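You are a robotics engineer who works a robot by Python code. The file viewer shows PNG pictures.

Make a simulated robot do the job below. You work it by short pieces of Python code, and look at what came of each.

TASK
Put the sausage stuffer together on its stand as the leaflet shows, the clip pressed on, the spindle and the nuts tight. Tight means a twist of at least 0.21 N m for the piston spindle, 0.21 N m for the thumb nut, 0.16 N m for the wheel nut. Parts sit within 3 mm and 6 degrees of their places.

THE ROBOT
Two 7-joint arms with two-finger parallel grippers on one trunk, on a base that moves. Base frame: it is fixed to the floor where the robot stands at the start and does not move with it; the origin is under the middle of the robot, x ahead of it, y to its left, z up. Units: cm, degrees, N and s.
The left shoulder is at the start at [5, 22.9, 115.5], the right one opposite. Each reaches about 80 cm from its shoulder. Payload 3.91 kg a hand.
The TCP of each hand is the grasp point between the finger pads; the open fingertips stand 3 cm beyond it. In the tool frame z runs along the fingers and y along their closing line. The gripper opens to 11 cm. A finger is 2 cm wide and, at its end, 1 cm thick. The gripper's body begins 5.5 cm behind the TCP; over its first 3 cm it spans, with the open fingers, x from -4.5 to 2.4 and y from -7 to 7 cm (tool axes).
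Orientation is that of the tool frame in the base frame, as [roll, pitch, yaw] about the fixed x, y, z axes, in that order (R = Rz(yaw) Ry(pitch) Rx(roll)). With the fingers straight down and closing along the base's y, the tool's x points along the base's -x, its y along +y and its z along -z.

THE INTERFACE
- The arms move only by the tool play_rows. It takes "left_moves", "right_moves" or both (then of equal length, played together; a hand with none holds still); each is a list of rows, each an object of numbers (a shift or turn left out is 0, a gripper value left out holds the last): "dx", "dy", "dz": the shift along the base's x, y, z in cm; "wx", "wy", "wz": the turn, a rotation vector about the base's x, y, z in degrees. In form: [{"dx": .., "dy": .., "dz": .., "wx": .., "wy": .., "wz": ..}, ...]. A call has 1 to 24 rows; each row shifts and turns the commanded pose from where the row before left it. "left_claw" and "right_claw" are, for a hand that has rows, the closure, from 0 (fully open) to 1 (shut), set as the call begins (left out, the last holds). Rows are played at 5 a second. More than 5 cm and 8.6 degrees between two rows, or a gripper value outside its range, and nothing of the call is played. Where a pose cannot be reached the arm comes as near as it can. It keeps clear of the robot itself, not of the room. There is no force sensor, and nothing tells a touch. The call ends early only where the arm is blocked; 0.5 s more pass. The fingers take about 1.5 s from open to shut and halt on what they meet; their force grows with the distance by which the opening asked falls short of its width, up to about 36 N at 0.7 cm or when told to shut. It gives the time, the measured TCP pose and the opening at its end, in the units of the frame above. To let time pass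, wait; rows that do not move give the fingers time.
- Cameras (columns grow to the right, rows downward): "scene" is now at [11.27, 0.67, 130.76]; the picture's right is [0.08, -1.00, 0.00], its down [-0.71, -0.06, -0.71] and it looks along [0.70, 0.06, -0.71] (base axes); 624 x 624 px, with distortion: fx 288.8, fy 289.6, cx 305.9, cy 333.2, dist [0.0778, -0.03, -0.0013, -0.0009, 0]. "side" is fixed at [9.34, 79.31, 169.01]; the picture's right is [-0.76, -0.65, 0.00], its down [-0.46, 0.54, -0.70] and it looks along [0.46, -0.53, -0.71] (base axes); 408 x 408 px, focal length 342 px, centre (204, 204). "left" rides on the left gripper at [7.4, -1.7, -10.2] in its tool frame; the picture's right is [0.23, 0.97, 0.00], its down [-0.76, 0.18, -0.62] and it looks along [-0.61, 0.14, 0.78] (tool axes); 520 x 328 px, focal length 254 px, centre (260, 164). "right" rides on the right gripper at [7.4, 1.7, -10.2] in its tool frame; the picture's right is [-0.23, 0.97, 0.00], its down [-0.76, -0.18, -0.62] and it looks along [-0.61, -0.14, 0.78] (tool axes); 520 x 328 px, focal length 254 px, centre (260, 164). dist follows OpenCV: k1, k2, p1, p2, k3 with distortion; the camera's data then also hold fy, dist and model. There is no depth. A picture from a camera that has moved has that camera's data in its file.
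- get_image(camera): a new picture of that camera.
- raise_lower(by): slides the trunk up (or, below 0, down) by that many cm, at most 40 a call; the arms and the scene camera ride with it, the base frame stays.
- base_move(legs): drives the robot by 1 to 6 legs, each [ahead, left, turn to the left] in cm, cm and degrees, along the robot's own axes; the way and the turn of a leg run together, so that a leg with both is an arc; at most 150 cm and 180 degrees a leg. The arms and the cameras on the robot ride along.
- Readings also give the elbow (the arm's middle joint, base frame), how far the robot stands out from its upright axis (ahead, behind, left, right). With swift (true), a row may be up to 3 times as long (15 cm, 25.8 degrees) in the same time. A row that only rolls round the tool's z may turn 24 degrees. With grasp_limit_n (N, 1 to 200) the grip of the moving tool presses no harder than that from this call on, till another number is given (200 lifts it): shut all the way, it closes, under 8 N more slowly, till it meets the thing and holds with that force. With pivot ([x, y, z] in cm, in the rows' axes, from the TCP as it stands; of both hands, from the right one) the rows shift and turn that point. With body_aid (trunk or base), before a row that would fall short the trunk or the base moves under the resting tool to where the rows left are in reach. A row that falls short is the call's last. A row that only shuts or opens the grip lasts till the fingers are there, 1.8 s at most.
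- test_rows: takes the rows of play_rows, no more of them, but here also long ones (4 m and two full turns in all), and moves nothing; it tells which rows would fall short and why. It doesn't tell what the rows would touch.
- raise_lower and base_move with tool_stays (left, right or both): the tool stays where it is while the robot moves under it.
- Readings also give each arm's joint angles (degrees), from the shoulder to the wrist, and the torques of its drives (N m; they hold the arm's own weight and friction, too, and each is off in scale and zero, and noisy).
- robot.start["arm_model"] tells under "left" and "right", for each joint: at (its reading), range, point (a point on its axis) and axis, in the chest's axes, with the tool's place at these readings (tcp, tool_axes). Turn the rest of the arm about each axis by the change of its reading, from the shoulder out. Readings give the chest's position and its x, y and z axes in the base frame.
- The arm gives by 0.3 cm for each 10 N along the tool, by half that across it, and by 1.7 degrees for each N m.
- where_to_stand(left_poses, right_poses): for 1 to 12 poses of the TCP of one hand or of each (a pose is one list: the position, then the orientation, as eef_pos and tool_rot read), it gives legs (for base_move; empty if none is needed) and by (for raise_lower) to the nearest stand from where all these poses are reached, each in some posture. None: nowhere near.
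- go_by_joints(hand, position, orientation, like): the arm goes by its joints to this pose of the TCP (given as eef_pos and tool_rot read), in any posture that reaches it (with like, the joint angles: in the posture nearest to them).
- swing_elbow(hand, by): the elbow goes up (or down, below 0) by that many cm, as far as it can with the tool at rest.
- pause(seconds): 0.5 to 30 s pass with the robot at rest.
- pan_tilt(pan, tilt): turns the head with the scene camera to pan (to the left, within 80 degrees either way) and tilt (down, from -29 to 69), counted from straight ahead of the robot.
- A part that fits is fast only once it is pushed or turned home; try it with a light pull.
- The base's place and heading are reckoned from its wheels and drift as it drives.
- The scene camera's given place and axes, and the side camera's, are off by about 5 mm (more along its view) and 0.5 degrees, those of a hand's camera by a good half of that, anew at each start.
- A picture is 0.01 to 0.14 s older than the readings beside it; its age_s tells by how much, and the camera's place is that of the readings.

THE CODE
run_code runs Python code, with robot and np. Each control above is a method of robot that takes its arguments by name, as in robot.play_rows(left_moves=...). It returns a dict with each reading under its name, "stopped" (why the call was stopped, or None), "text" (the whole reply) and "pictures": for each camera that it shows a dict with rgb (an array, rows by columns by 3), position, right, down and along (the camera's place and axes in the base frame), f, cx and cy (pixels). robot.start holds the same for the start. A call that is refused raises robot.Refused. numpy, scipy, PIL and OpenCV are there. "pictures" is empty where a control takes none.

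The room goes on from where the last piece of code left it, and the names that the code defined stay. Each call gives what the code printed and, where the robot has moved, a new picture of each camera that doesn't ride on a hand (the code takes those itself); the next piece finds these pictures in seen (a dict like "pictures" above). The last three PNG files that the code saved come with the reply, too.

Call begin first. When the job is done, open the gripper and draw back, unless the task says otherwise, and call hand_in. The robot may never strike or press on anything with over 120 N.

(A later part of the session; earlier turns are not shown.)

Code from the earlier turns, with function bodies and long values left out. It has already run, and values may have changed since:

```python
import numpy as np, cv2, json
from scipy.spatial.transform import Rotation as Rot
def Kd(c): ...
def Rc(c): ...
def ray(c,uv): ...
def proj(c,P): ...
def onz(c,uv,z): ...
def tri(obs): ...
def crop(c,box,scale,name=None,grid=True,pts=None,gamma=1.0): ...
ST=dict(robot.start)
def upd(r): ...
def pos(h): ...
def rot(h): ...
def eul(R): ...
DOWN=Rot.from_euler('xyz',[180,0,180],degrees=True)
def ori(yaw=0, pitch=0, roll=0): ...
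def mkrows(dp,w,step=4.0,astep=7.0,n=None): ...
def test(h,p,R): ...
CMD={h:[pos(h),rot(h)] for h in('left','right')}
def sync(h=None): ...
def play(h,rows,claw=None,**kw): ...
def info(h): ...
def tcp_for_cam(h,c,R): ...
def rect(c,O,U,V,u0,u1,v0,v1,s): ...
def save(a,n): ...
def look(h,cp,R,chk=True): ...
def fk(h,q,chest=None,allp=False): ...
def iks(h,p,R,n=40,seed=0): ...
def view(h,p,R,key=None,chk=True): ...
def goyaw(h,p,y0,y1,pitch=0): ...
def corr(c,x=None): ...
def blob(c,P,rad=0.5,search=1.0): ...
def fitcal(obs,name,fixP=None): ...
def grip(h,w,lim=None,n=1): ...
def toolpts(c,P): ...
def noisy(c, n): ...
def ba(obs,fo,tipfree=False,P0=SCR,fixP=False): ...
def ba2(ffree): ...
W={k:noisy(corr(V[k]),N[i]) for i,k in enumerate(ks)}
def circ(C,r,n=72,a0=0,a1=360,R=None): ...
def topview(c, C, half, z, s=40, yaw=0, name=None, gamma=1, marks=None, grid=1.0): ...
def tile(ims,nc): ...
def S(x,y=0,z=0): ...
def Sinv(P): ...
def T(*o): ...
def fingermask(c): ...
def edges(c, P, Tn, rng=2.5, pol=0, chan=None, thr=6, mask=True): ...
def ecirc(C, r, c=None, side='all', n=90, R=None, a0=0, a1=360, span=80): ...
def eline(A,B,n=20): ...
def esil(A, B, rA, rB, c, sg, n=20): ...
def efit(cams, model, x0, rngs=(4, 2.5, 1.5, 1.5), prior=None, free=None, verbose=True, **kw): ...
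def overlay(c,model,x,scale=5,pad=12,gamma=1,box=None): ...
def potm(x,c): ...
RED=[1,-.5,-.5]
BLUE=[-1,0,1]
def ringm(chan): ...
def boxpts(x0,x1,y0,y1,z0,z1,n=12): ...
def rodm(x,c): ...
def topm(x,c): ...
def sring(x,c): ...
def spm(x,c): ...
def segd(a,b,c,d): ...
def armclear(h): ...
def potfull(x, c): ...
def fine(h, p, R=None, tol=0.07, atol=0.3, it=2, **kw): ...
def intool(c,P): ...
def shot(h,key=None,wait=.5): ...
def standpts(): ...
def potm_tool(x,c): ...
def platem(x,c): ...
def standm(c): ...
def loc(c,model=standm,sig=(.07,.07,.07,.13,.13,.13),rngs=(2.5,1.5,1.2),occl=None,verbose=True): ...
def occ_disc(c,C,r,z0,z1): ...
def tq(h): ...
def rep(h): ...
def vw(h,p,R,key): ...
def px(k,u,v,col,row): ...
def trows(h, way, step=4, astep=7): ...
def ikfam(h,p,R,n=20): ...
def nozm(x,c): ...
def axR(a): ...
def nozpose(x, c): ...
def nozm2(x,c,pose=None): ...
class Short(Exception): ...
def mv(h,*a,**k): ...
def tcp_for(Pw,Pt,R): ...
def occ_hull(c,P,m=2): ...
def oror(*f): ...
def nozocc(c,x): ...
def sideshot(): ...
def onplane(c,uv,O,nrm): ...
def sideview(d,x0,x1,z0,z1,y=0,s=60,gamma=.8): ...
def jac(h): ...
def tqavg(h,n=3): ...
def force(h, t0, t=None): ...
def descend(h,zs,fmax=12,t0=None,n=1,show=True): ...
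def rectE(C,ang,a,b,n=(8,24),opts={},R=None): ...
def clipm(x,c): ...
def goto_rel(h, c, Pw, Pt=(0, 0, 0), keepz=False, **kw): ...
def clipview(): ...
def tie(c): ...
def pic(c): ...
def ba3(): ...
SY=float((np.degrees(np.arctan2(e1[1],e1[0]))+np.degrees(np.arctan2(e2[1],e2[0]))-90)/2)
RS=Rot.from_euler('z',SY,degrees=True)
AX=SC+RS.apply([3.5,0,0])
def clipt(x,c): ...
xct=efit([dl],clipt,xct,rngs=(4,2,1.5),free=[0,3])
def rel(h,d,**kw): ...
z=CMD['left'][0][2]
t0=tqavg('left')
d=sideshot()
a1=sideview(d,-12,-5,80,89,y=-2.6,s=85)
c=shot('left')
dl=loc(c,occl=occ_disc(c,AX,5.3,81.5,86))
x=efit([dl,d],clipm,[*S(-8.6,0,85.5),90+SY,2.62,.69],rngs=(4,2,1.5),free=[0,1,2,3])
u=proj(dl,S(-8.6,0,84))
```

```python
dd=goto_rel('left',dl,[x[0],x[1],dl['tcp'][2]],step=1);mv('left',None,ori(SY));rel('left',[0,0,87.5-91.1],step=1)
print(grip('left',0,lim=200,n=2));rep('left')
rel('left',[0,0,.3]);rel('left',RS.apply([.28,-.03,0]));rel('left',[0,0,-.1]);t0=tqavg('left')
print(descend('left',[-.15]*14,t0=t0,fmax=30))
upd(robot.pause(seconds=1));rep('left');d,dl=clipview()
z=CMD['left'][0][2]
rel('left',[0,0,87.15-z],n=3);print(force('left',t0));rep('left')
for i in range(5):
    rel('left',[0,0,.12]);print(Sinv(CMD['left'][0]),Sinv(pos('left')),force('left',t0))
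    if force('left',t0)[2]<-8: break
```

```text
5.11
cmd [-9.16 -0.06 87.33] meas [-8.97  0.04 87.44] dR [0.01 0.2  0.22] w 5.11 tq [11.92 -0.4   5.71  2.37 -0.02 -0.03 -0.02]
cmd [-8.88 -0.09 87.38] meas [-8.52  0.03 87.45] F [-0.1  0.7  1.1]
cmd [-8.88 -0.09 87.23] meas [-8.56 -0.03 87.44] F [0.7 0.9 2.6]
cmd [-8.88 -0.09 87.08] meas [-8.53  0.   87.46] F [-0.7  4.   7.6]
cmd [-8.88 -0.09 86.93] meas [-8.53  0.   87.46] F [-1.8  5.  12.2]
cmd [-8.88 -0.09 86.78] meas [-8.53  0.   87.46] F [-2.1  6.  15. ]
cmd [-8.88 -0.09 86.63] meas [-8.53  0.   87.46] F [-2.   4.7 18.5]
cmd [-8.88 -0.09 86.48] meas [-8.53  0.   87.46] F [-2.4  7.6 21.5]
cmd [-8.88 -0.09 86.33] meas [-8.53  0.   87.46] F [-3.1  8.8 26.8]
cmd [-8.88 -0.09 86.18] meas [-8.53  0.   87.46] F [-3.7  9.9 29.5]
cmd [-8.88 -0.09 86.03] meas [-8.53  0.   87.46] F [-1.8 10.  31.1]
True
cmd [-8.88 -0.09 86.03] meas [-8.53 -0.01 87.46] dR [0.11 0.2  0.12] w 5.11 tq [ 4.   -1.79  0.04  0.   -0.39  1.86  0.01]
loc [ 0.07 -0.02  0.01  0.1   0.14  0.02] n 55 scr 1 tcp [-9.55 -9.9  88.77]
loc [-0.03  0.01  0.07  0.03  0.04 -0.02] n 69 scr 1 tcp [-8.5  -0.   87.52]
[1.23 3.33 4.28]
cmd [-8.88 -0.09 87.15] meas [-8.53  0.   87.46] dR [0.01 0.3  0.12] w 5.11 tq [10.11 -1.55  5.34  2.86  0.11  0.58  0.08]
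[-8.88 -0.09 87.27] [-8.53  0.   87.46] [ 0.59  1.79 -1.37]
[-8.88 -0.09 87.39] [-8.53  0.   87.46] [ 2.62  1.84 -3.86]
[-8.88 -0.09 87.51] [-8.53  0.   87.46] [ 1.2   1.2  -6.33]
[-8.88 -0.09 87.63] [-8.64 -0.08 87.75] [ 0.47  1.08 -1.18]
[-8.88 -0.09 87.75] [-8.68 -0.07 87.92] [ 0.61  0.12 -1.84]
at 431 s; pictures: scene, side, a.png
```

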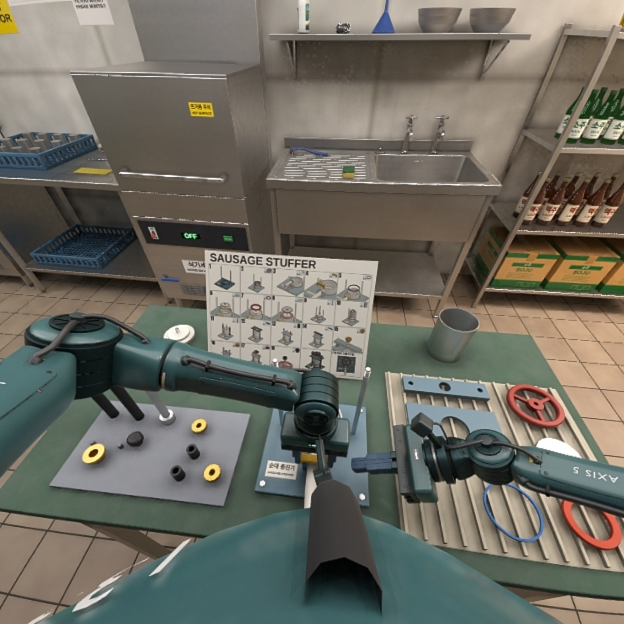

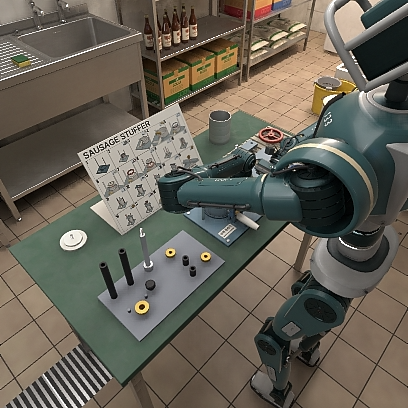

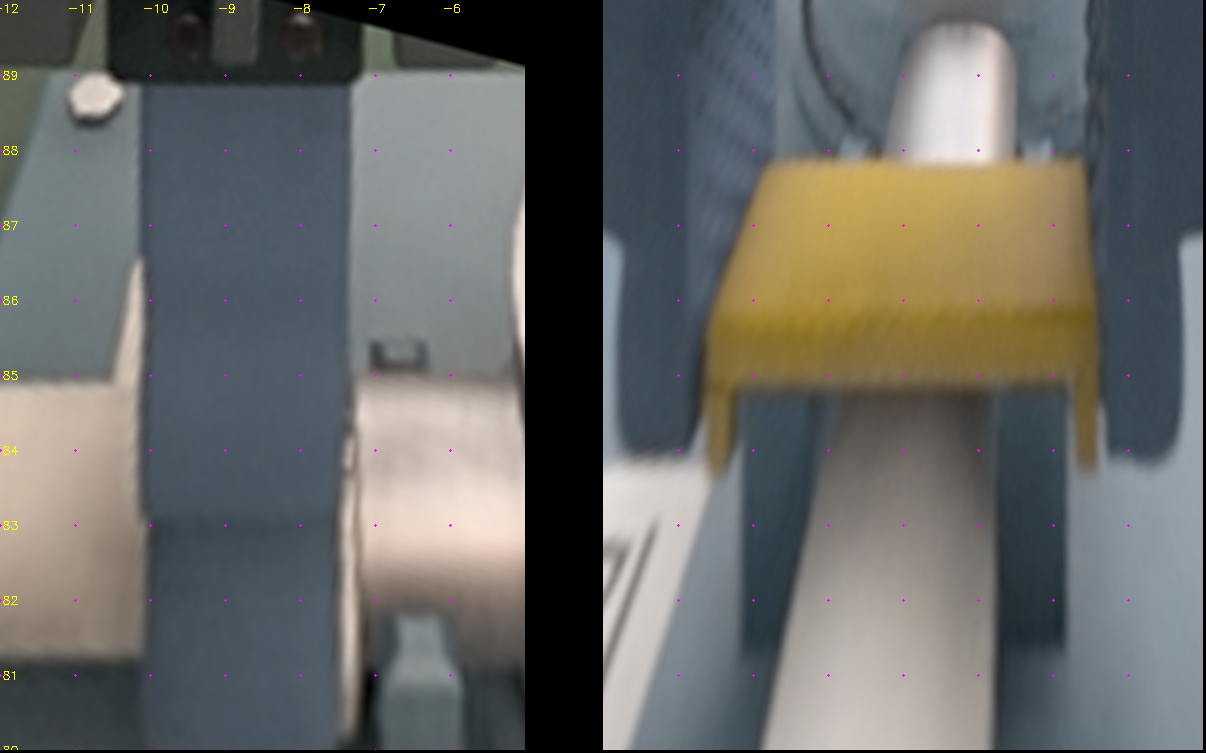

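```python
rel('left',RS.apply([.06,.05,-.2]));t0=tqavg('left')
print(descend('left',[-.15]*12,t0=t0,fmax=24))
upd(robot.pause(seconds=1));rep('left')
z=CMD['left'][0][2]
rel('left',[0,0,87.15-z],n=3);print(force('left',t0));rep('left')
for i in range(2):
    rel('left',[0,0,.12]);print(Sinv(CMD['left'][0]),Sinv(pos('left')),force('left',t0,tqavg('left')))
rel('left',[0,0,-.3]);print(force('left',t0))
grip('left',7);rep('left');rel('left',[0,0,4],step=1.5);rel('left',[-1.5,0,0])
d=sideshot();a1=sideview(d,-12,-5,80,89,y=-2.6,s=85)
c=shot('left');dl=loc(c,occl=occ_disc(c,AX,5.3,81.5,86));W['c6']=dl;W['c7']=d
x=efit([dl,d],clipm,[*S(-8.6,0,85.7),90+SY,2.62,.69],rngs=(4,2,1.5),free=[0,1,2,3]);print(Sinv(x[:3]),x[3]-90-SY)
u=proj(dl,S(-8.6,0,84))
save(tile([a1,crop(dl,np.r_[u-50,u+50],7.5,gamma=.7)],2),'a.png')
```

```text
cmd [-8.82 -0.04 87.4 ] meas [-8.57 -0.22 87.59] F [ 0.3 -0.2 -0.9]
cmd [-8.82 -0.04 87.25] meas [-8.59 -0.02 87.34] F [0.2 0.1 1.3]
cmd [-8.82 -0.04 87.1 ] meas [-8.59 -0.02 87.34] F [-0.7  1.5  7.1]
cmd [-8.82 -0.04 86.95] meas [-8.59 -0.03 87.33] F [-1.1  2.1  8.7]
cmd [-8.82 -0.04 86.8 ] meas [-8.58 -0.04 87.32] F [-1.5  3.  13.5]
cmd [-8.82 -0.04 86.65] meas [-8.57 -0.06 87.32] F [-1.8  3.7 16.1]
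cmd [-8.82 -0.04 86.5 ] meas [-8.56 -0.07 87.31] F [-2.   2.9 20.9]
cmd [-8.82 -0.04 86.35] meas [-8.51 -0.16 87.31] F [-2.3  3.3 23.1]
cmd [-8.82 -0.04 86.2 ] meas [-8.5  -0.17 87.31] F [-2.9  4.8 28.3]
True
cmd [-8.82 -0.04 86.2 ] meas [-8.48 -0.18 87.31] dR [-0.01 -0.2   0.02] w 5.11 tq [ 5.42  0.33 -0.09 -0.71 -0.44  0.86 -0.03]
[ 1.6  -1.24  3.14]
cmd [-8.82 -0.04 87.15] meas [-8.47 -0.16 87.34] dR [-0.11 -0.2   0.02] w 5.11 tq [10.44  0.19  4.58  2.34  0.25 -0.27  0.03]
[-8.82 -0.04 87.27] [-8.49 -0.15 87.34] [0.01 0.12 3.04]
[-8.82 -0.04 87.39] [-8.5  -0.15 87.35] [0.01 0.06 0.56]
[-0.49 -0.24  6.1 ]
cmd [-8.82 -0.04 87.09] meas [-8.56  0.05 87.26] dR [0.01 0.2  0.42] w 7.01 tq [12.02 -1.04  5.95  2.29 -0.01 -0.02 -0.05]
loc [ 0.06  0.05  0.01  0.19  0.08 -0.09] n 60 scr 1 tcp [-9.44 -9.92 88.67]
loc [-0.02 -0.08  0.08 -0.    0.02 -0.01] n 66 scr 1 tcp [-9.96 -0.07 91.27]
fit [52.754, 11.206, 85.853, 87.966, 2.62, 0.69] n 126 med 0.26
[-8.54 -0.01 85.85] 0.2892254945184334
at 447 s; pictures: scene, side, a.png
```

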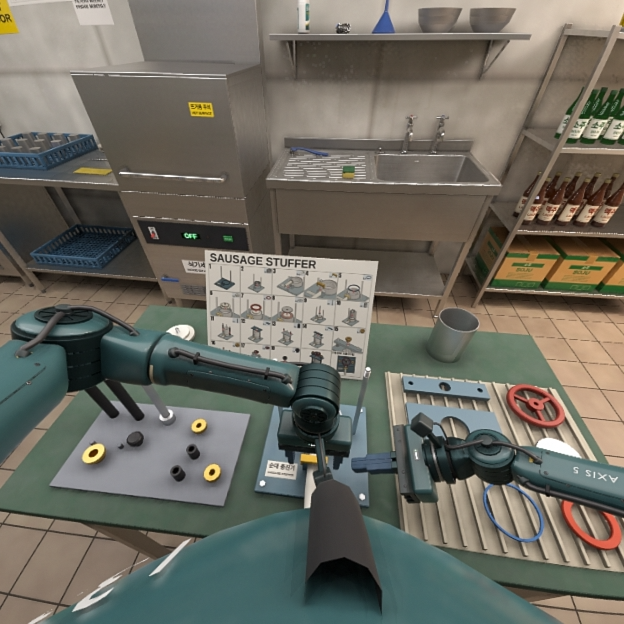

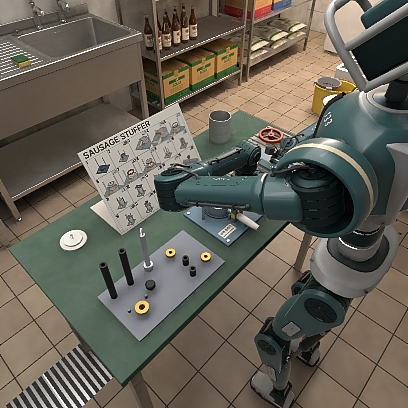

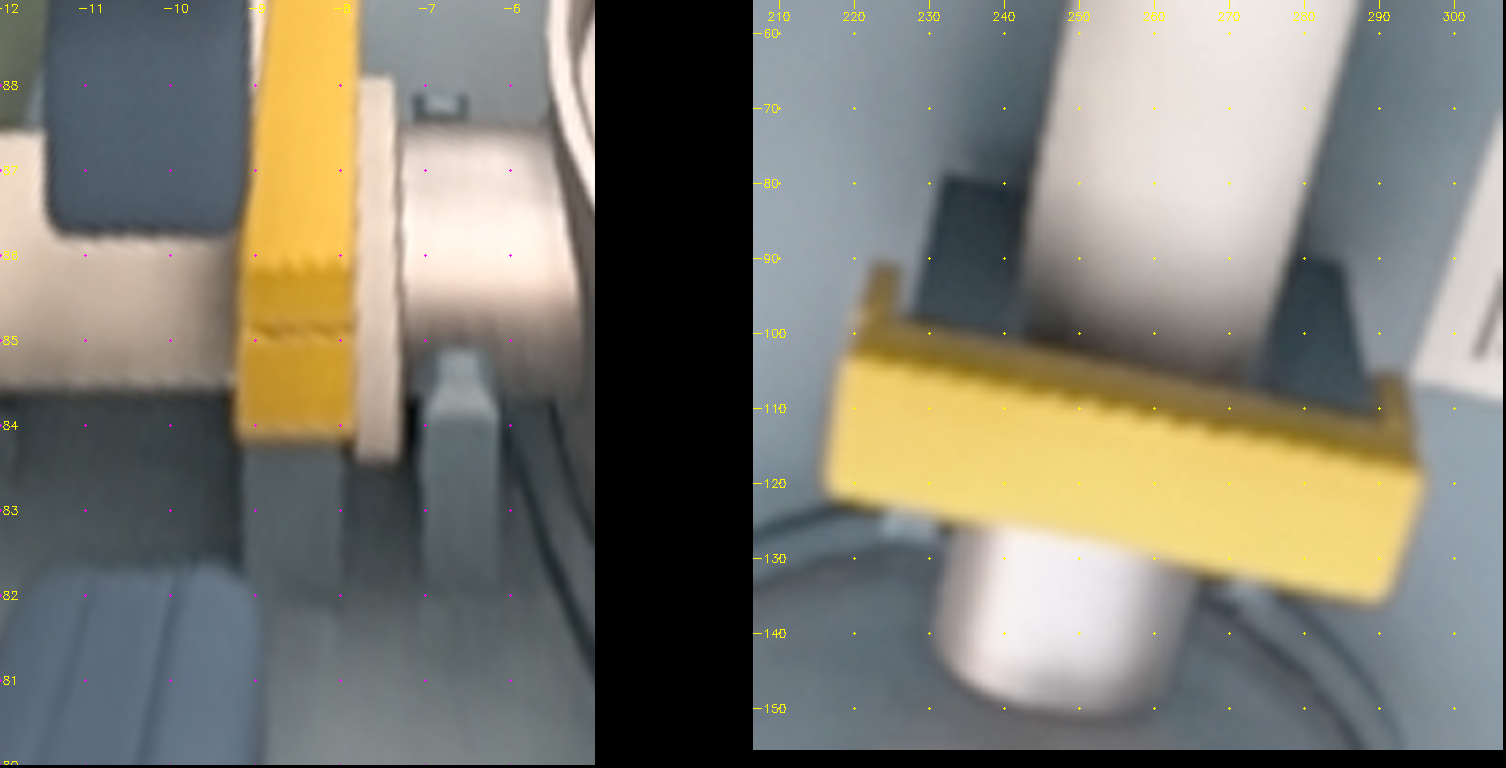

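```python
dd=goto_rel('left',dl,[x[0],x[1],dl['tcp'][2]],step=1);rel('left',[0,0,87.3-CMD['left'][0][2]],step=1)
t0=tqavg('left',4)
print(grip('left',0,n=2));rep('left')
def locz():
    c=shot('left',wait=0);return Sinv(loc(c,occl=oror(occ_hull(c,toolpts(c,boxpts(-1,1,-2.7,2.7,1.5,4))),occ_disc(c,AX,5.3,81.5,86)),verbose=False)['tcp'])
def imshift(c1,c2,box):
    x0,y0,x1,y1=box;a=c1['rgb'][y0:y1,x0:x1].mean(2).astype(np.float32);b=c2['rgb'][y0:y1,x0:x1].mean(2).astype(np.float32)
    M=np.eye(2,3,dtype=np.float32);cv2.findTransformECC(a,b,M,cv2.MOTION_TRANSLATION,(3,100,1e-5),None,3);return M[:,2]
r0=pic('right');u=proj(corr(r0),S(-8.6,-3.2,87.5)).astype(int);print(u)
print(force('left',t0,tqavg('left')),locz())
for i in range(5):
    rel('left',[0,0,.08]);Fi=force('left',t0);F=force('left',t0,tqavg('left'));r1=pic('right')
    print(Sinv(CMD['left'][0]),Sinv(pos('left')),Fi,F,locz(),imshift(r0,r1,(u[0]-25,max(u[1]-25,0),u[0]+12,u[1]+25)))
    if F[2]<-4: break
```

```text
5.11
cmd [-8.9  -0.05 87.3 ] meas [-8.59  0.03 87.42] dR [-0.1   0.1   0.22] w 5.11 tq [12.12 -0.68  5.94  2.54  0.02 -0.03 -0.06]
[264  67]
[ 0.12  0.07 -0.2 ] [-8.57  0.05 87.52]
[-8.9  -0.05 87.38] [-8.59 -0.06 87.63] [ 0.05 -0.33 -0.34] [ 0.11  0.03 -0.04] [-8.55 -0.04 87.61] [0.01 0.11]
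[-8.9  -0.05 87.46] [-8.59 -0.05 87.63] [-0.13  0.12  0.14] [0.01 0.12 0.36] [-8.55 -0.04 87.61] [0.02 0.09]
[-8.9  -0.05 87.54] [-8.7  -0.1  87.62] [ 0.26 -0.22 -1.36] [-0.11  0.04  0.23] [-8.57 -0.05 87.71] [-0.02 -0.19]
[-8.9  -0.05 87.62] [-8.73 -0.01 87.8 ] [ 0.29 -0.32 -0.95] [-0.01  0.05 -0.04] [-8.56 -0.03 87.8 ] [-0.06 -0.38]
[-8.9  -0.05 87.7 ] [-8.71 -0.06 87.83] [ 0.24 -0.43 -1.47] [-0.07 -0.04  0.23] [-8.56 -0.04 87.9 ] [-0.1  -0.66]
at 463 s; pictures: scene, side
```

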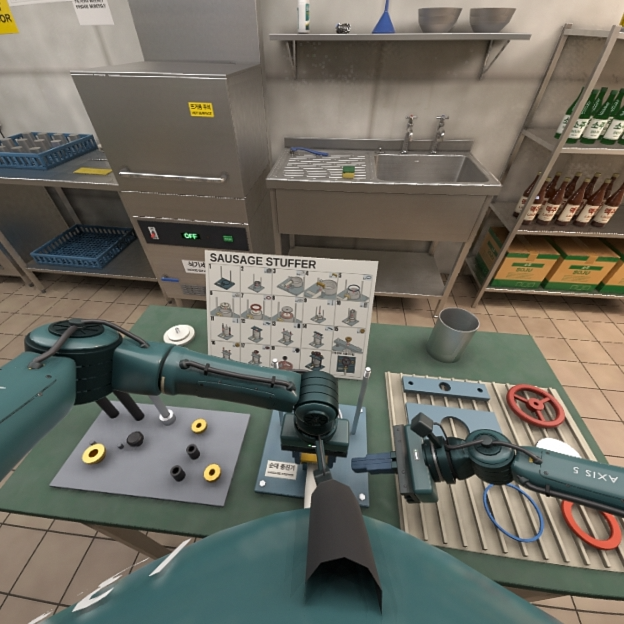

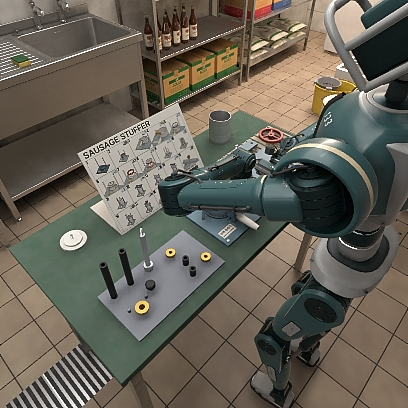

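```python
rel('left',[0,0,2],step=1);upd(robot.pause(seconds=1));rel('left',[-.02,0,-1.0],step=.5);print(locz());rel('left',[0,0,-1.1],step=.3);t0=tqavg('left',4);print(locz())
print(descend('left',[-.12]*16,t0=t0,fmax=30))
upd(robot.pause(seconds=1));rep('left');print(locz())
z=CMD['left'][0][2]
rel('left',[0,0,87.2-z],n=3);print(force('left',t0,tqavg('left')),locz())
for i in range(6):
    rel('left',[0,0,.07]);Fi=force('left',t0);F=force('left',t0,tqavg('left'))
    print(Sinv(CMD['left'][0]),Sinv(pos('left')),Fi,F,locz())
    if F[2]<-2.8: break
```

```text
[-8.54 -0.02 88.88]
[-8.53 -0.03 87.83]
cmd [-8.92 -0.05 87.48] meas [-8.56 -0.07 87.66] F [-0.3  0.6  1.3]
cmd [-8.92 -0.05 87.36] meas [-8.52 -0.06 87.57] F [0.2 0.2 0.6]
cmd [-8.92 -0.05 87.24] meas [-8.72  0.1  87.45] F [-0.5  0.   2.5]
cmd [-8.92 -0.05 87.12] meas [-8.72 -0.07 87.62] F [-3.2  1.2  6.7]
cmd [-8.92 -0.05 87.  ] meas [-8.72 -0.07 87.62] F [-3.4  2.1  9.7]
cmd [-8.92 -0.05 86.88] meas [-8.73 -0.07 87.62] F [-1.5  2.4 11.1]
cmd [-8.92 -0.05 86.76] meas [-8.72 -0.07 87.62] F [-3.3  2.8 13.4]
cmd [-8.92 -0.05 86.64] meas [-8.73 -0.07 87.62] F [-2.8  4.3 19.1]
cmd [-8.92 -0.05 86.52] meas [-8.73 -0.07 87.62] F [-3.2  5.2 21.5]
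cmd [-8.92 -0.05 86.4 ] meas [-8.73 -0.07 87.62] F [-3.6  5.5 24.3]
cmd [-8.92 -0.05 86.28] meas [-8.73 -0.07 87.62] F [-3.9  6.8 28.5]
cmd [-8.92 -0.05 86.16] meas [-8.73 -0.08 87.62] F [-5.9  7.6 31.6]
True
cmd [-8.92 -0.05 86.16] meas [-8.73 -0.08 87.62] dR [-0.1   0.    0.22] w 5.11 tq [ 5.59  0.18  0.21 -1.87 -1.04  1.33 -0.03]
[-8.64 -0.01 87.52]
[-2.44  0.09  2.84] [-8.64 -0.   87.53]
[-8.92 -0.05 87.27] [-8.72 -0.07 87.62] [-2.5   0.22  3.03] [-2.5   0.27  3.11] [-8.64 -0.   87.53]
[-8.92 -0.05 87.34] [-8.72 -0.07 87.62] [-1.98 -0.81 -1.51] [-2.51 -0.28  0.54] [-8.64 -0.   87.53]
[-8.92 -0.05 87.41] [-8.72 -0.07 87.62] [-1.97 -1.47 -3.91] [-2.47 -0.81 -1.78] [-8.64  0.01 87.53]
[-8.92 -0.05 87.48] [-8.72 -0.07 87.62] [-2.45 -0.77 -2.06] [-2.5  -0.8  -2.12] [-8.64  0.01 87.53]
[-8.92 -0.05 87.55] [-8.72 -0.07 87.62] [-1.77 -2.05 -6.02] [-2.31 -1.4  -4.63] [-8.63  0.   87.53]
at 487 s; pictures: scene, side
```

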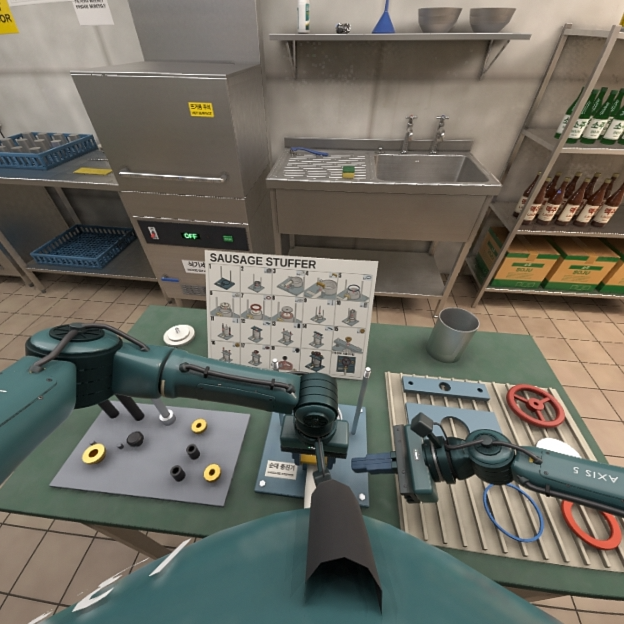

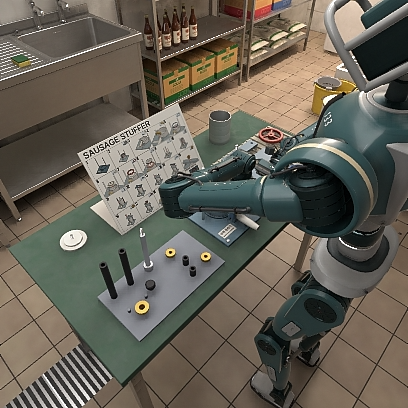

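```python
rel('left',[-.08,0,-.27]);print(force('left',t0,tqavg('left')),locz())
grip('left',7.5);rel('left',[0,0,4],step=1);rel('left',[-1.5,0,0])
d=sideshot();a1=sideview(d,-12,-5,80,89,y=-2.6,s=70)
c=shot('left');dl=loc(c,occl=occ_disc(c,AX,5.3,81.5,86))
x=efit([dl,d],clipm,[*S(-8.6,0,85.7),90+SY,2.62,.69],rngs=(4,2,1.5),free=[0,1,2,3]);print(Sinv(x[:3]),x[3]-90-SY);CLIP=x.copy()
save(a1,'a.png')
mv('left',[50,18,100],ori());mv('left',[47,38,108],ori());info('left')
mv('right',[52,-6,98],ori(-90+SY,-35),step=3);mv('right',[52,-15,98],ori(-90,0));mv('right',[48,-24,94],ori(-45,0));mv('right',[46,-25,93],ori(0,0));grip('right',11);info('right');print(ST['right_elbow'])
shot('right','o1');mv('right',[48,-22,93],ori(-60,0));shot('right','o2');mv('right',[47,-27,93],ori(30,0));shot('right','o3')
save(tile([W[k]['rgb'][:210] for k in('o1','o2','o3')],3),'b.png')
```

```text
[-0.38  0.    0.27] [-8.64  0.01 87.53]
loc [ 0.01 -0.01 -0.02  0.15  0.11 -0.04] n 64 scr 1 tcp [-9.45 -9.92 88.69]
loc [-0.03 -0.08 -0.   -0.    0.04 -0.03] n 65 scr 1 tcp [-10.16  -0.14  91.47]
fit [52.697, 11.231, 85.862, 88.136, 2.62, 0.69] n 127 med 0.22
[-8.6   0.01 85.86] 0.45908075149652916
left [ 47.17  38.01 108.05] [-179.9   -0.3 -179.8] w 7.52 q [82.1, 78.8, -81.7, 139.1, 89.9, -91.5, 60.1] tq [7.17, 0.68, 5.19, 0.39, -0.01, -0.15, 0.03]
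right [ 45.92 -24.95  92.99] [-179.9    0.1 -179.7] w 10.95 q [90.9, 87.0, -123.4, 129.8, -112.3, 65.7, -132.4] tq [7.04, -0.08, 3.16, 2.1, 0.02, 0.07, 0.03]
[26.4, -43.78, 125.08]
at 511 s; pictures: scene, side, a.png, b.png
```

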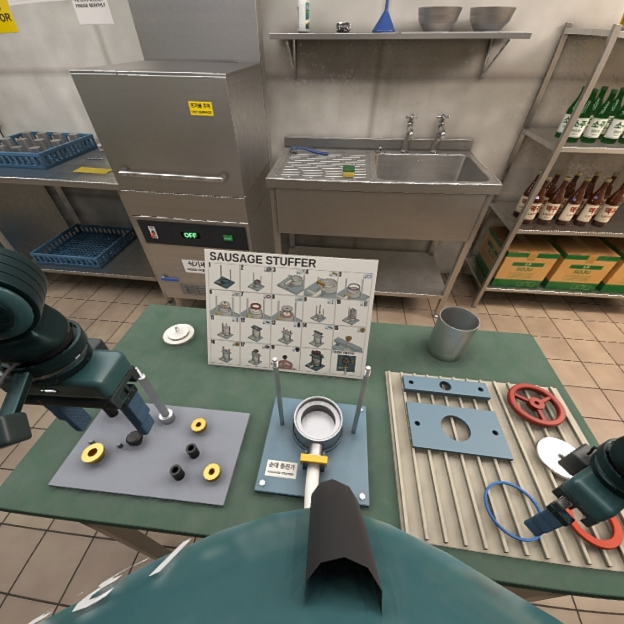

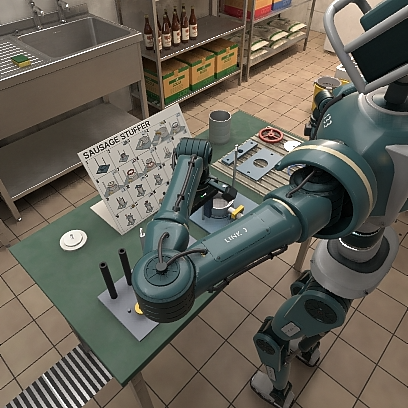

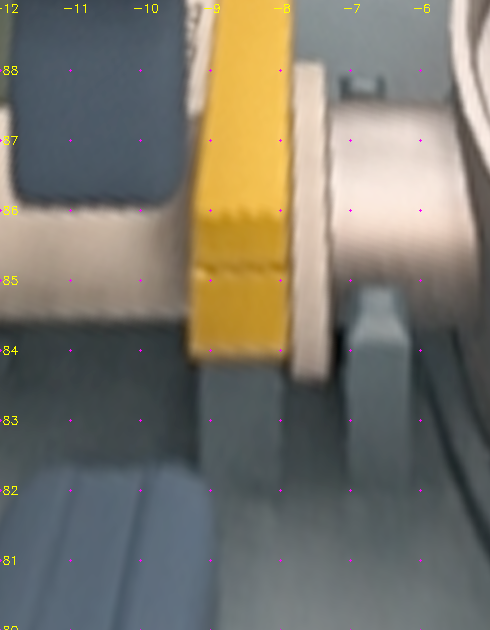

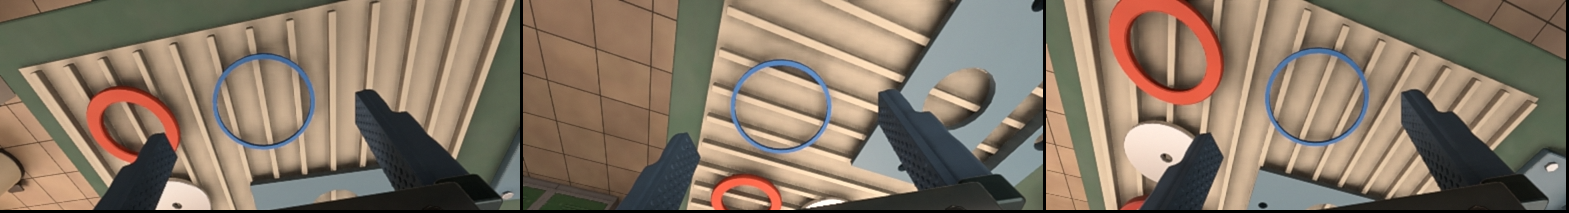

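```python
cs=[W[k] for k in('o1','o2','o3','p1','p2','p3','p4','p7','p9')]
def topring(chan,thr=6):
    def m(x,c):
        return [(*ecirc(x[:3],x[3],c,'far',span=85),{'pol':-1,'chan':chan}),(*ecirc(x[:3],x[4],c,'near',span=85),{'pol':1,'chan':chan})]
    return m
xo=efit(cs,topring(BLUE),[48.87,-25.15,81.75,4.66,4.3],rngs=(3,2,1.5))
for c in cs[:3]: efit([c],topring(BLUE),xo,rngs=(2,1.5),free=[0,1,2])
cs2=[W[k] for k in('o1','o3','p2','p4','p7','p9','p10','p11')]
xs=efit(cs2,topring(RED),[48.4,-37.9,81.95,4.3,3.0],rngs=(3,2,1.5))
c=W['o1']
save(tile([topview(c,xo,6,xo[2],55,marks=np.vstack([circ(xo[:3],xo[3]),circ(xo[:3],xo[4]),circ(xo[:3]-[0,0,.35],xo[4],36)])),topview(W['o3'],xs,6,xs[2],55,marks=np.vstack([circ(xs[:3],xs[3]),circ(xs[:3],xs[4]),circ(xs[:3]-[0,0,.6],xs[4],36)]))],2),'a.png')
```

```text
fit [48.808, -25.168, 81.596, 4.706, 4.307] n 727 med 0.26
fit [48.793, -25.196, 81.598, 4.706, 4.307] n 90 med 0.1
fit [48.805, -25.163, 81.645, 4.706, 4.307] n 90 med 0.13
fit [48.82, -25.087, 81.557, 4.706, 4.307] n 90 med 0.09
fit [48.289, -37.962, 81.89, 4.267, 3.03] n 632 med 0.28
at 511 s; pictures: a.png
```

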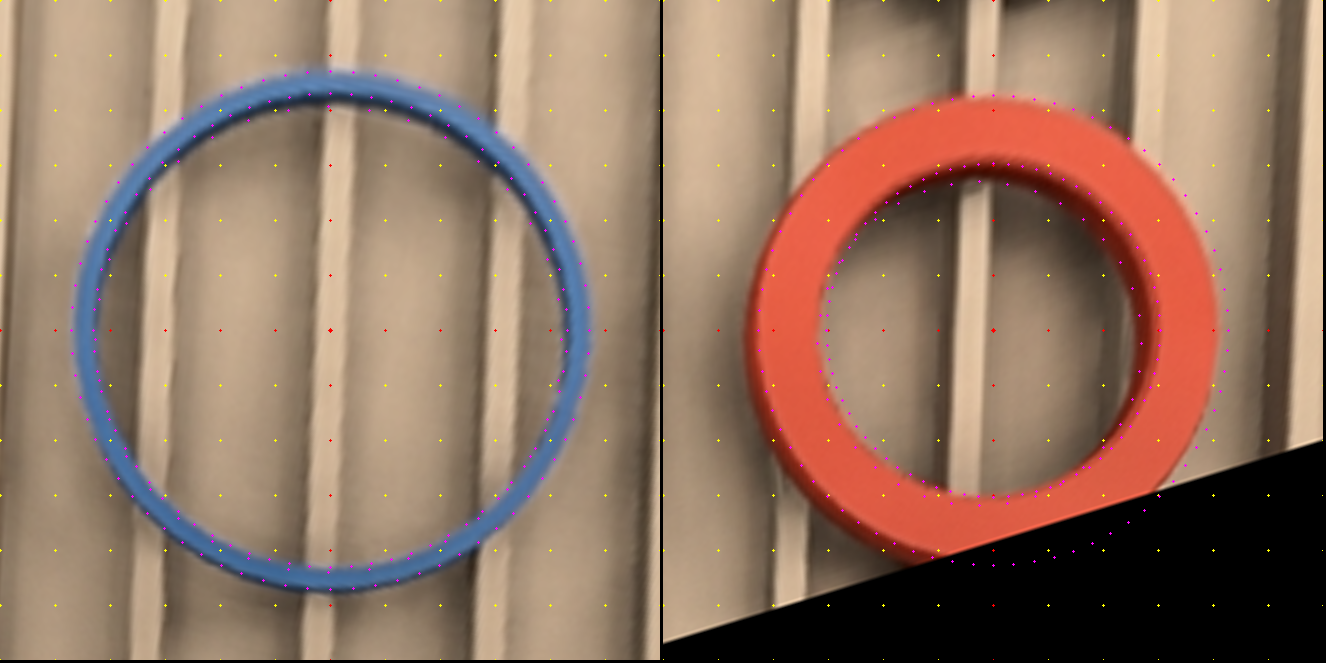

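```python
R0=ori(SY)
grip('right',10.0);mv('right',[48.8,-25.17,86],R0,step=2);c=shot('right')
x=efit([c],topring(BLUE),xo,rngs=(4,2,1.5),free=[0,1,2]);print(intool(c,x[:3]))
goto_rel('right',c,x[:3],(0,0,3.3),step=1);c=shot('right')
x=efit([c],topring(BLUE),xo,rngs=(4,2,1.5),free=[0,1,2]);print(intool(c,x[:3]));t0=tqavg('right')
goto_rel('right',c,x[:3],(0,0,2.55),step=.4);print(force('right',t0));c=shot('right')
x=efit([c],topring(BLUE),xo,rngs=(4,2,1.5),free=[0,1,2]);print(intool(c,x[:3]));rep('right')
save(overlay(c,topring(BLUE),x,4,pad=40),'a.png')
```

```text
fit [48.794, -25.08, 81.648, 4.706, 4.307] n 90 med 0.11
[-0.11 -0.15  4.39]
fit [48.769, -25.138, 81.718, 4.706, 4.307] n 90 med 0.13
[ 0.03 -0.01  3.43]
[ 0.12 -0.06  0.37]
fit [48.777, -25.174, 81.643, 4.706, 4.307] n 85 med 0.1
[-0.06  0.02  2.6 ]
cmd [-10.93 -36.67  84.03] meas [-11.08 -36.62  84.26] dR [0.01 0.3  0.12] w 9.98 tq [9.56 3.08 3.17 2.1  0.06 0.1  0.04]
at 518 s; pictures: scene, side, a.png
```

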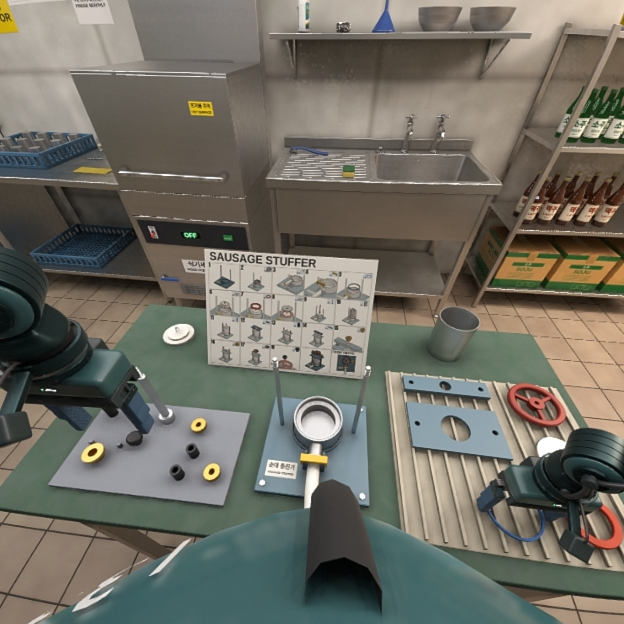

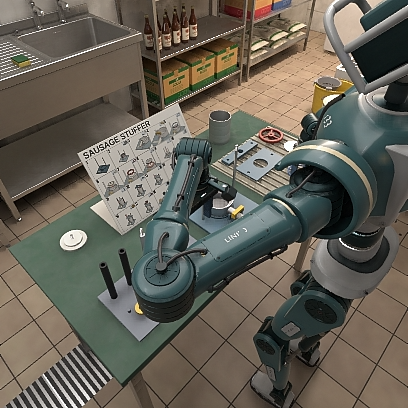

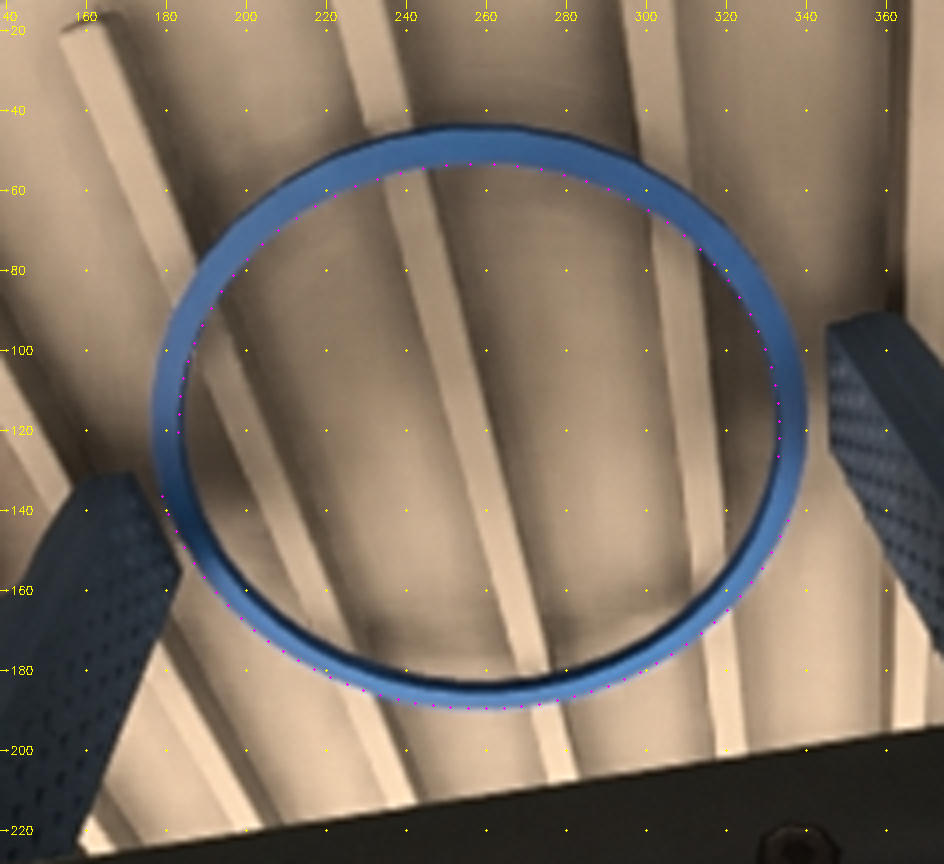

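```python
rel('right',[0.04,0,-.12]);print(force('right',t0));print(grip('right',0,lim=10,n=3))
rel('right',[0,0,3],step=1);c=shot('right')
def toolframe(c,x): return toolpts(c,x[:3]),c['R']*Rot.from_euler('xy',x[3:5],degrees=True)*DOWN.inv()
def ringt(ro,ri,chan):
    def m(x,c):
        C,Rr=toolframe(c,x)
        return [(*ecirc(C,ro,c,'far',span=85,R=Rr),{'pol':-1,'chan':chan}),(*ecirc(C,ri,c,'near',span=85,R=Rr),{'pol':1,'chan':chan})]
    return m
def torus(Rm,r,chan):
    def m(x,c):
        C,Rr=toolframe(c,x);P,Tn=ecirc(C,Rm,R=Rr,n=60);v=P-c['position'];nr=np.cross(Tn,v);nr/=np.linalg.norm(nr,axis=1,keepdims=True)
        sg=np.sign((nr*(P-C)).sum(1))[:,None];nr=nr*sg
        return [(P+r*nr,Tn,{'pol':-1,'chan':chan}),(P-r*nr,Tn,{'pol':1,'chan':chan})]
    return m
om=torus(4.5,.2,BLUE);xh=efit([c],om,[0,0,2.65,0,0],rngs=(4,2,1.5))
save(overlay(c,om,xh,4,pad=40),'a.png');rep('right')
```

```text
[-0.95  0.05  1.9 ]
9.38
fit [0.068, 0.013, 2.49, 0.418, -0.233] n 110 med 0.35
cmd [-10.89 -36.67  86.91] meas [-11.1  -36.48  87.11] dR [0.01 0.3  0.22] w 9.38 tq [8.95 2.78 3.1  2.02 0.05 0.04 0.02]
at 521 s; pictures: scene, side, a.png
```

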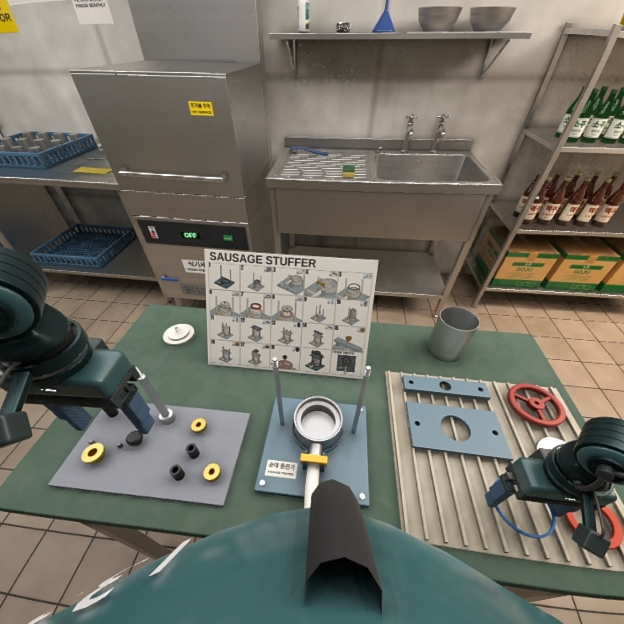

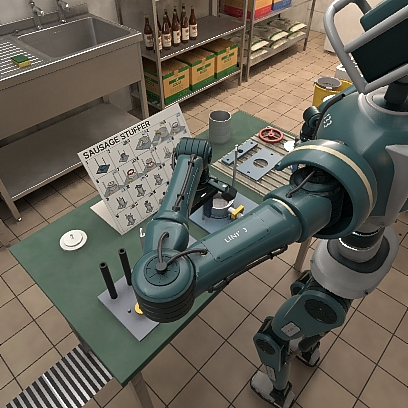

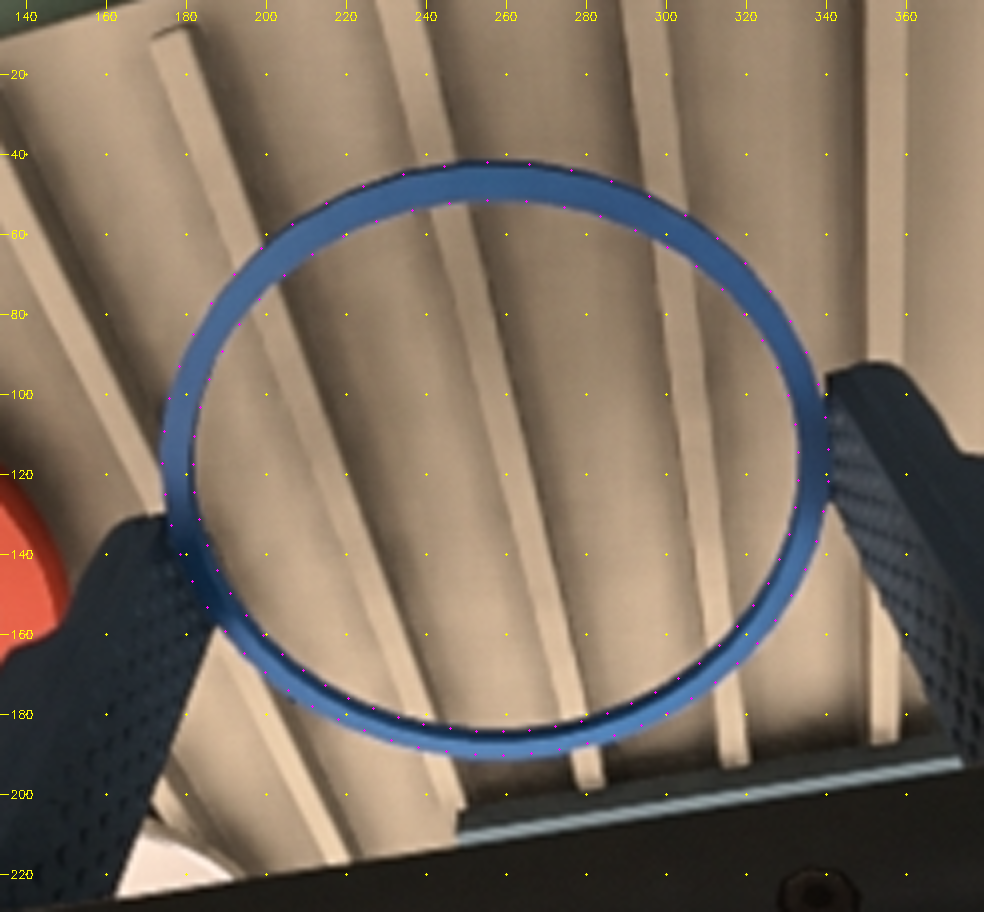

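```python
mv('right',[48,-22,95],R0,step=2);mv('right',S(-11,-3,95),R0,step=2.5);mv('right',S(-9,0,94),R0,step=2);print(ST['right_elbow'])
POTZ=85.65
def potw(x,c):
    C=x[:2];z=x[2]
    return [(*ecirc([*C,z],5.2),{'pol':-1}),(*ecirc([*C,z],4.87,c,'far',span=100),{'pol':1}),(*ecirc([*C,z-1.27],3.8,c,'far',span=70),{'pol':1})]
mv('right',S(-3,0,94),R0,step=1.5);c1=shot('right');d1=loc(c1,occl=occ_disc(c1,AX,5.3,81.5,86))
mv('right',S(0,0,92),R0,step=1);print(armclear('right'),ST['right_elbow']);c=shot('right');d=loc(c,occl=occ_disc(c,AX,5.3,81.5,86))
xpot=efit([d1,d],potw,[*S(.1)[:2],POTZ],rngs=(2,1.5));print(Sinv(xpot))
xh=efit([c],om,xh,rngs=(2,1.5));print(Sinv(toolpts(d,xh[:3])))
save(tile([overlay(k,potw,xpot,4,pad=40) for k in(d1,d)],2),'a.png')
```

```text
[52.61, -17.97, 119.52]
loc [ 0.   -0.01  0.03  0.    0.03 -0.01] n 43 scr 0 tcp [-3.01  0.09 94.15]
[np.float64(10.5), np.float64(8.8)] [52.75, -17.29, 118.9]
loc [0.12 0.07 0.07 0.09 0.22 0.01] n 79 scr 0 tcp [-0.08 -0.12 92.12]
fit [61.379, 10.823, 85.709] n 349 med 0.25
[ 0.09 -0.05 85.71]
fit [0.064, 0.011, 2.458, 0.34, -1.145] n 108 med 0.36
[-0.15 -0.11 89.66]
at 530 s; pictures: scene, side, a.png
```

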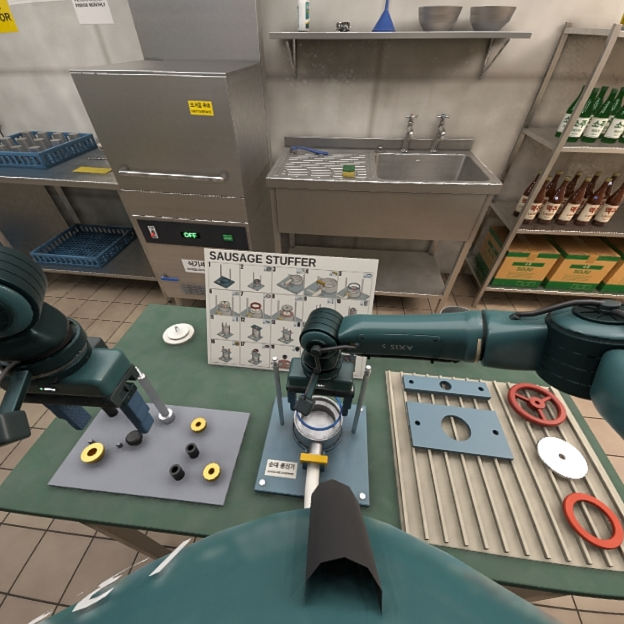

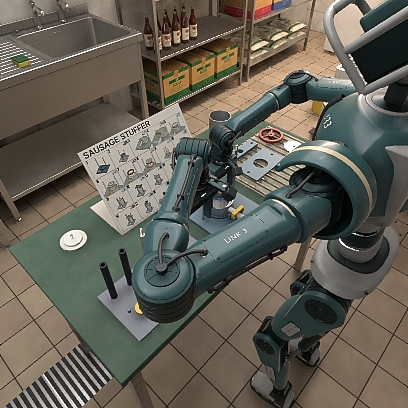

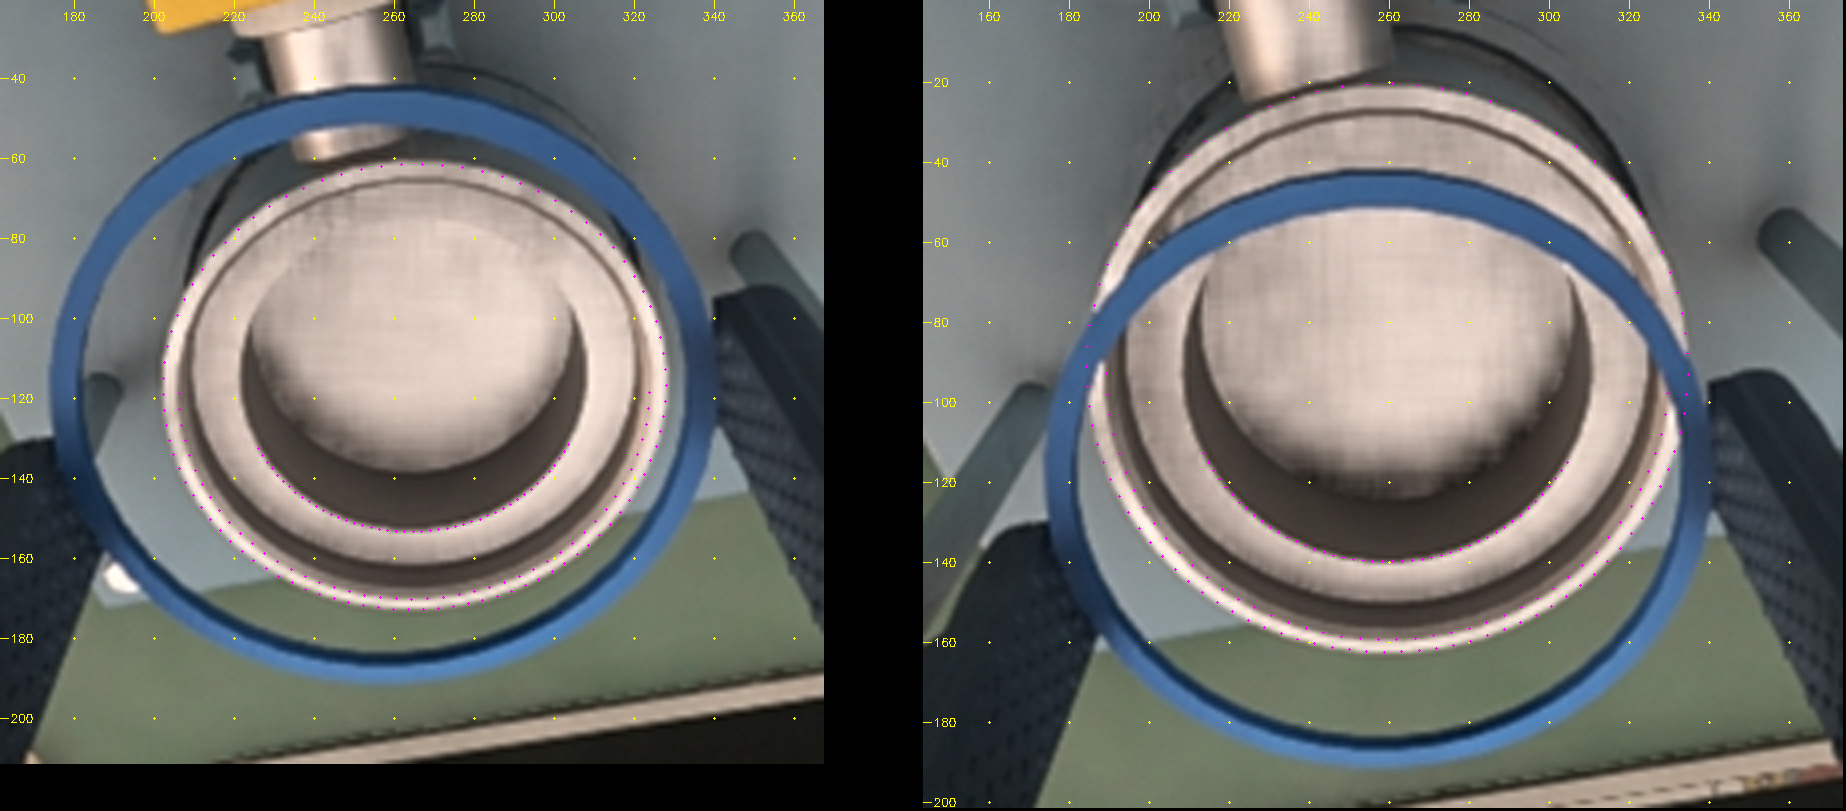

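```python
upd(robot.swing_elbow(hand='right',by=8));print(armclear('right'),ST['right_elbow'])
def relfit(z):
    c=shot('right');p=efit([c],potw,xpot,rngs=(3,2,1.5),verbose=False);h_=efit([c],om,xh,rngs=(2,1.5),verbose=False)
    e=p-toolpts(c,h_[:3]);print('pot-ring',RS.inv().apply(e),'tcp',Sinv(c['tcp']));return c,p,h_,e
c,p,h_,e=relfit(0);rel('right',[e[0],e[1],-2.2],step=.8)
c,p,h_,e=relfit(0);rel('right',[e[0],e[1],-.6],step=.4);t0=tqavg('right')
c,p,h_,e=relfit(0);rel('right',[e[0],e[1],0])
print(descend('right',[-.12]*6,t0=t0,fmax=3))
c,p,h_,e=relfit(0);print(armclear('right'))
save(overlay(c,potw,p,5,pad=20),'a.png')
```

```text
[np.float64(10.5), np.float64(9.9)] [53.9, -14.04, 126.62]
pot-ring [ 0.2   0.05 -3.95] tcp [-0.16 -0.06 92.05]
pot-ring [ 0.02 -0.05 -1.77] tcp [ 0.09 -0.02 89.93]
pot-ring [-0.1  -0.05 -1.16] tcp [ 0.15 -0.01 89.3 ]
cmd [ 0.12 -0.04 89.08] meas [ 0.09 -0.11 89.25] F [-0.5 -1.   1.7]
cmd [ 0.12 -0.04 88.96] meas [ 0.1  -0.04 89.09] F [-0.6 -0.8  1.7]
cmd [ 0.12 -0.04 88.84] meas [ 0.16 -0.08 88.9 ] F [-0.6 -0.6  2.1]
cmd [ 0.12 -0.04 88.72] meas [ 0.06 -0.05 88.77] F [-0.5 -0.8  2.1]
cmd [ 0.12 -0.04 88.6 ] meas [ 0.09 -0.05 88.74] F [-0.6 -0.7  1.7]
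cmd [ 0.12 -0.04 88.48] meas [-0.02  0.09 88.6 ] F [ 0.9 -0.5  1.5]
False
pot-ring [ 0.13 -0.05 -0.49] tcp [-0.05  0.06 88.63]
[np.float64(8.5), np.float64(7.3)]
at 540 s; pictures: scene, side, a.png
```

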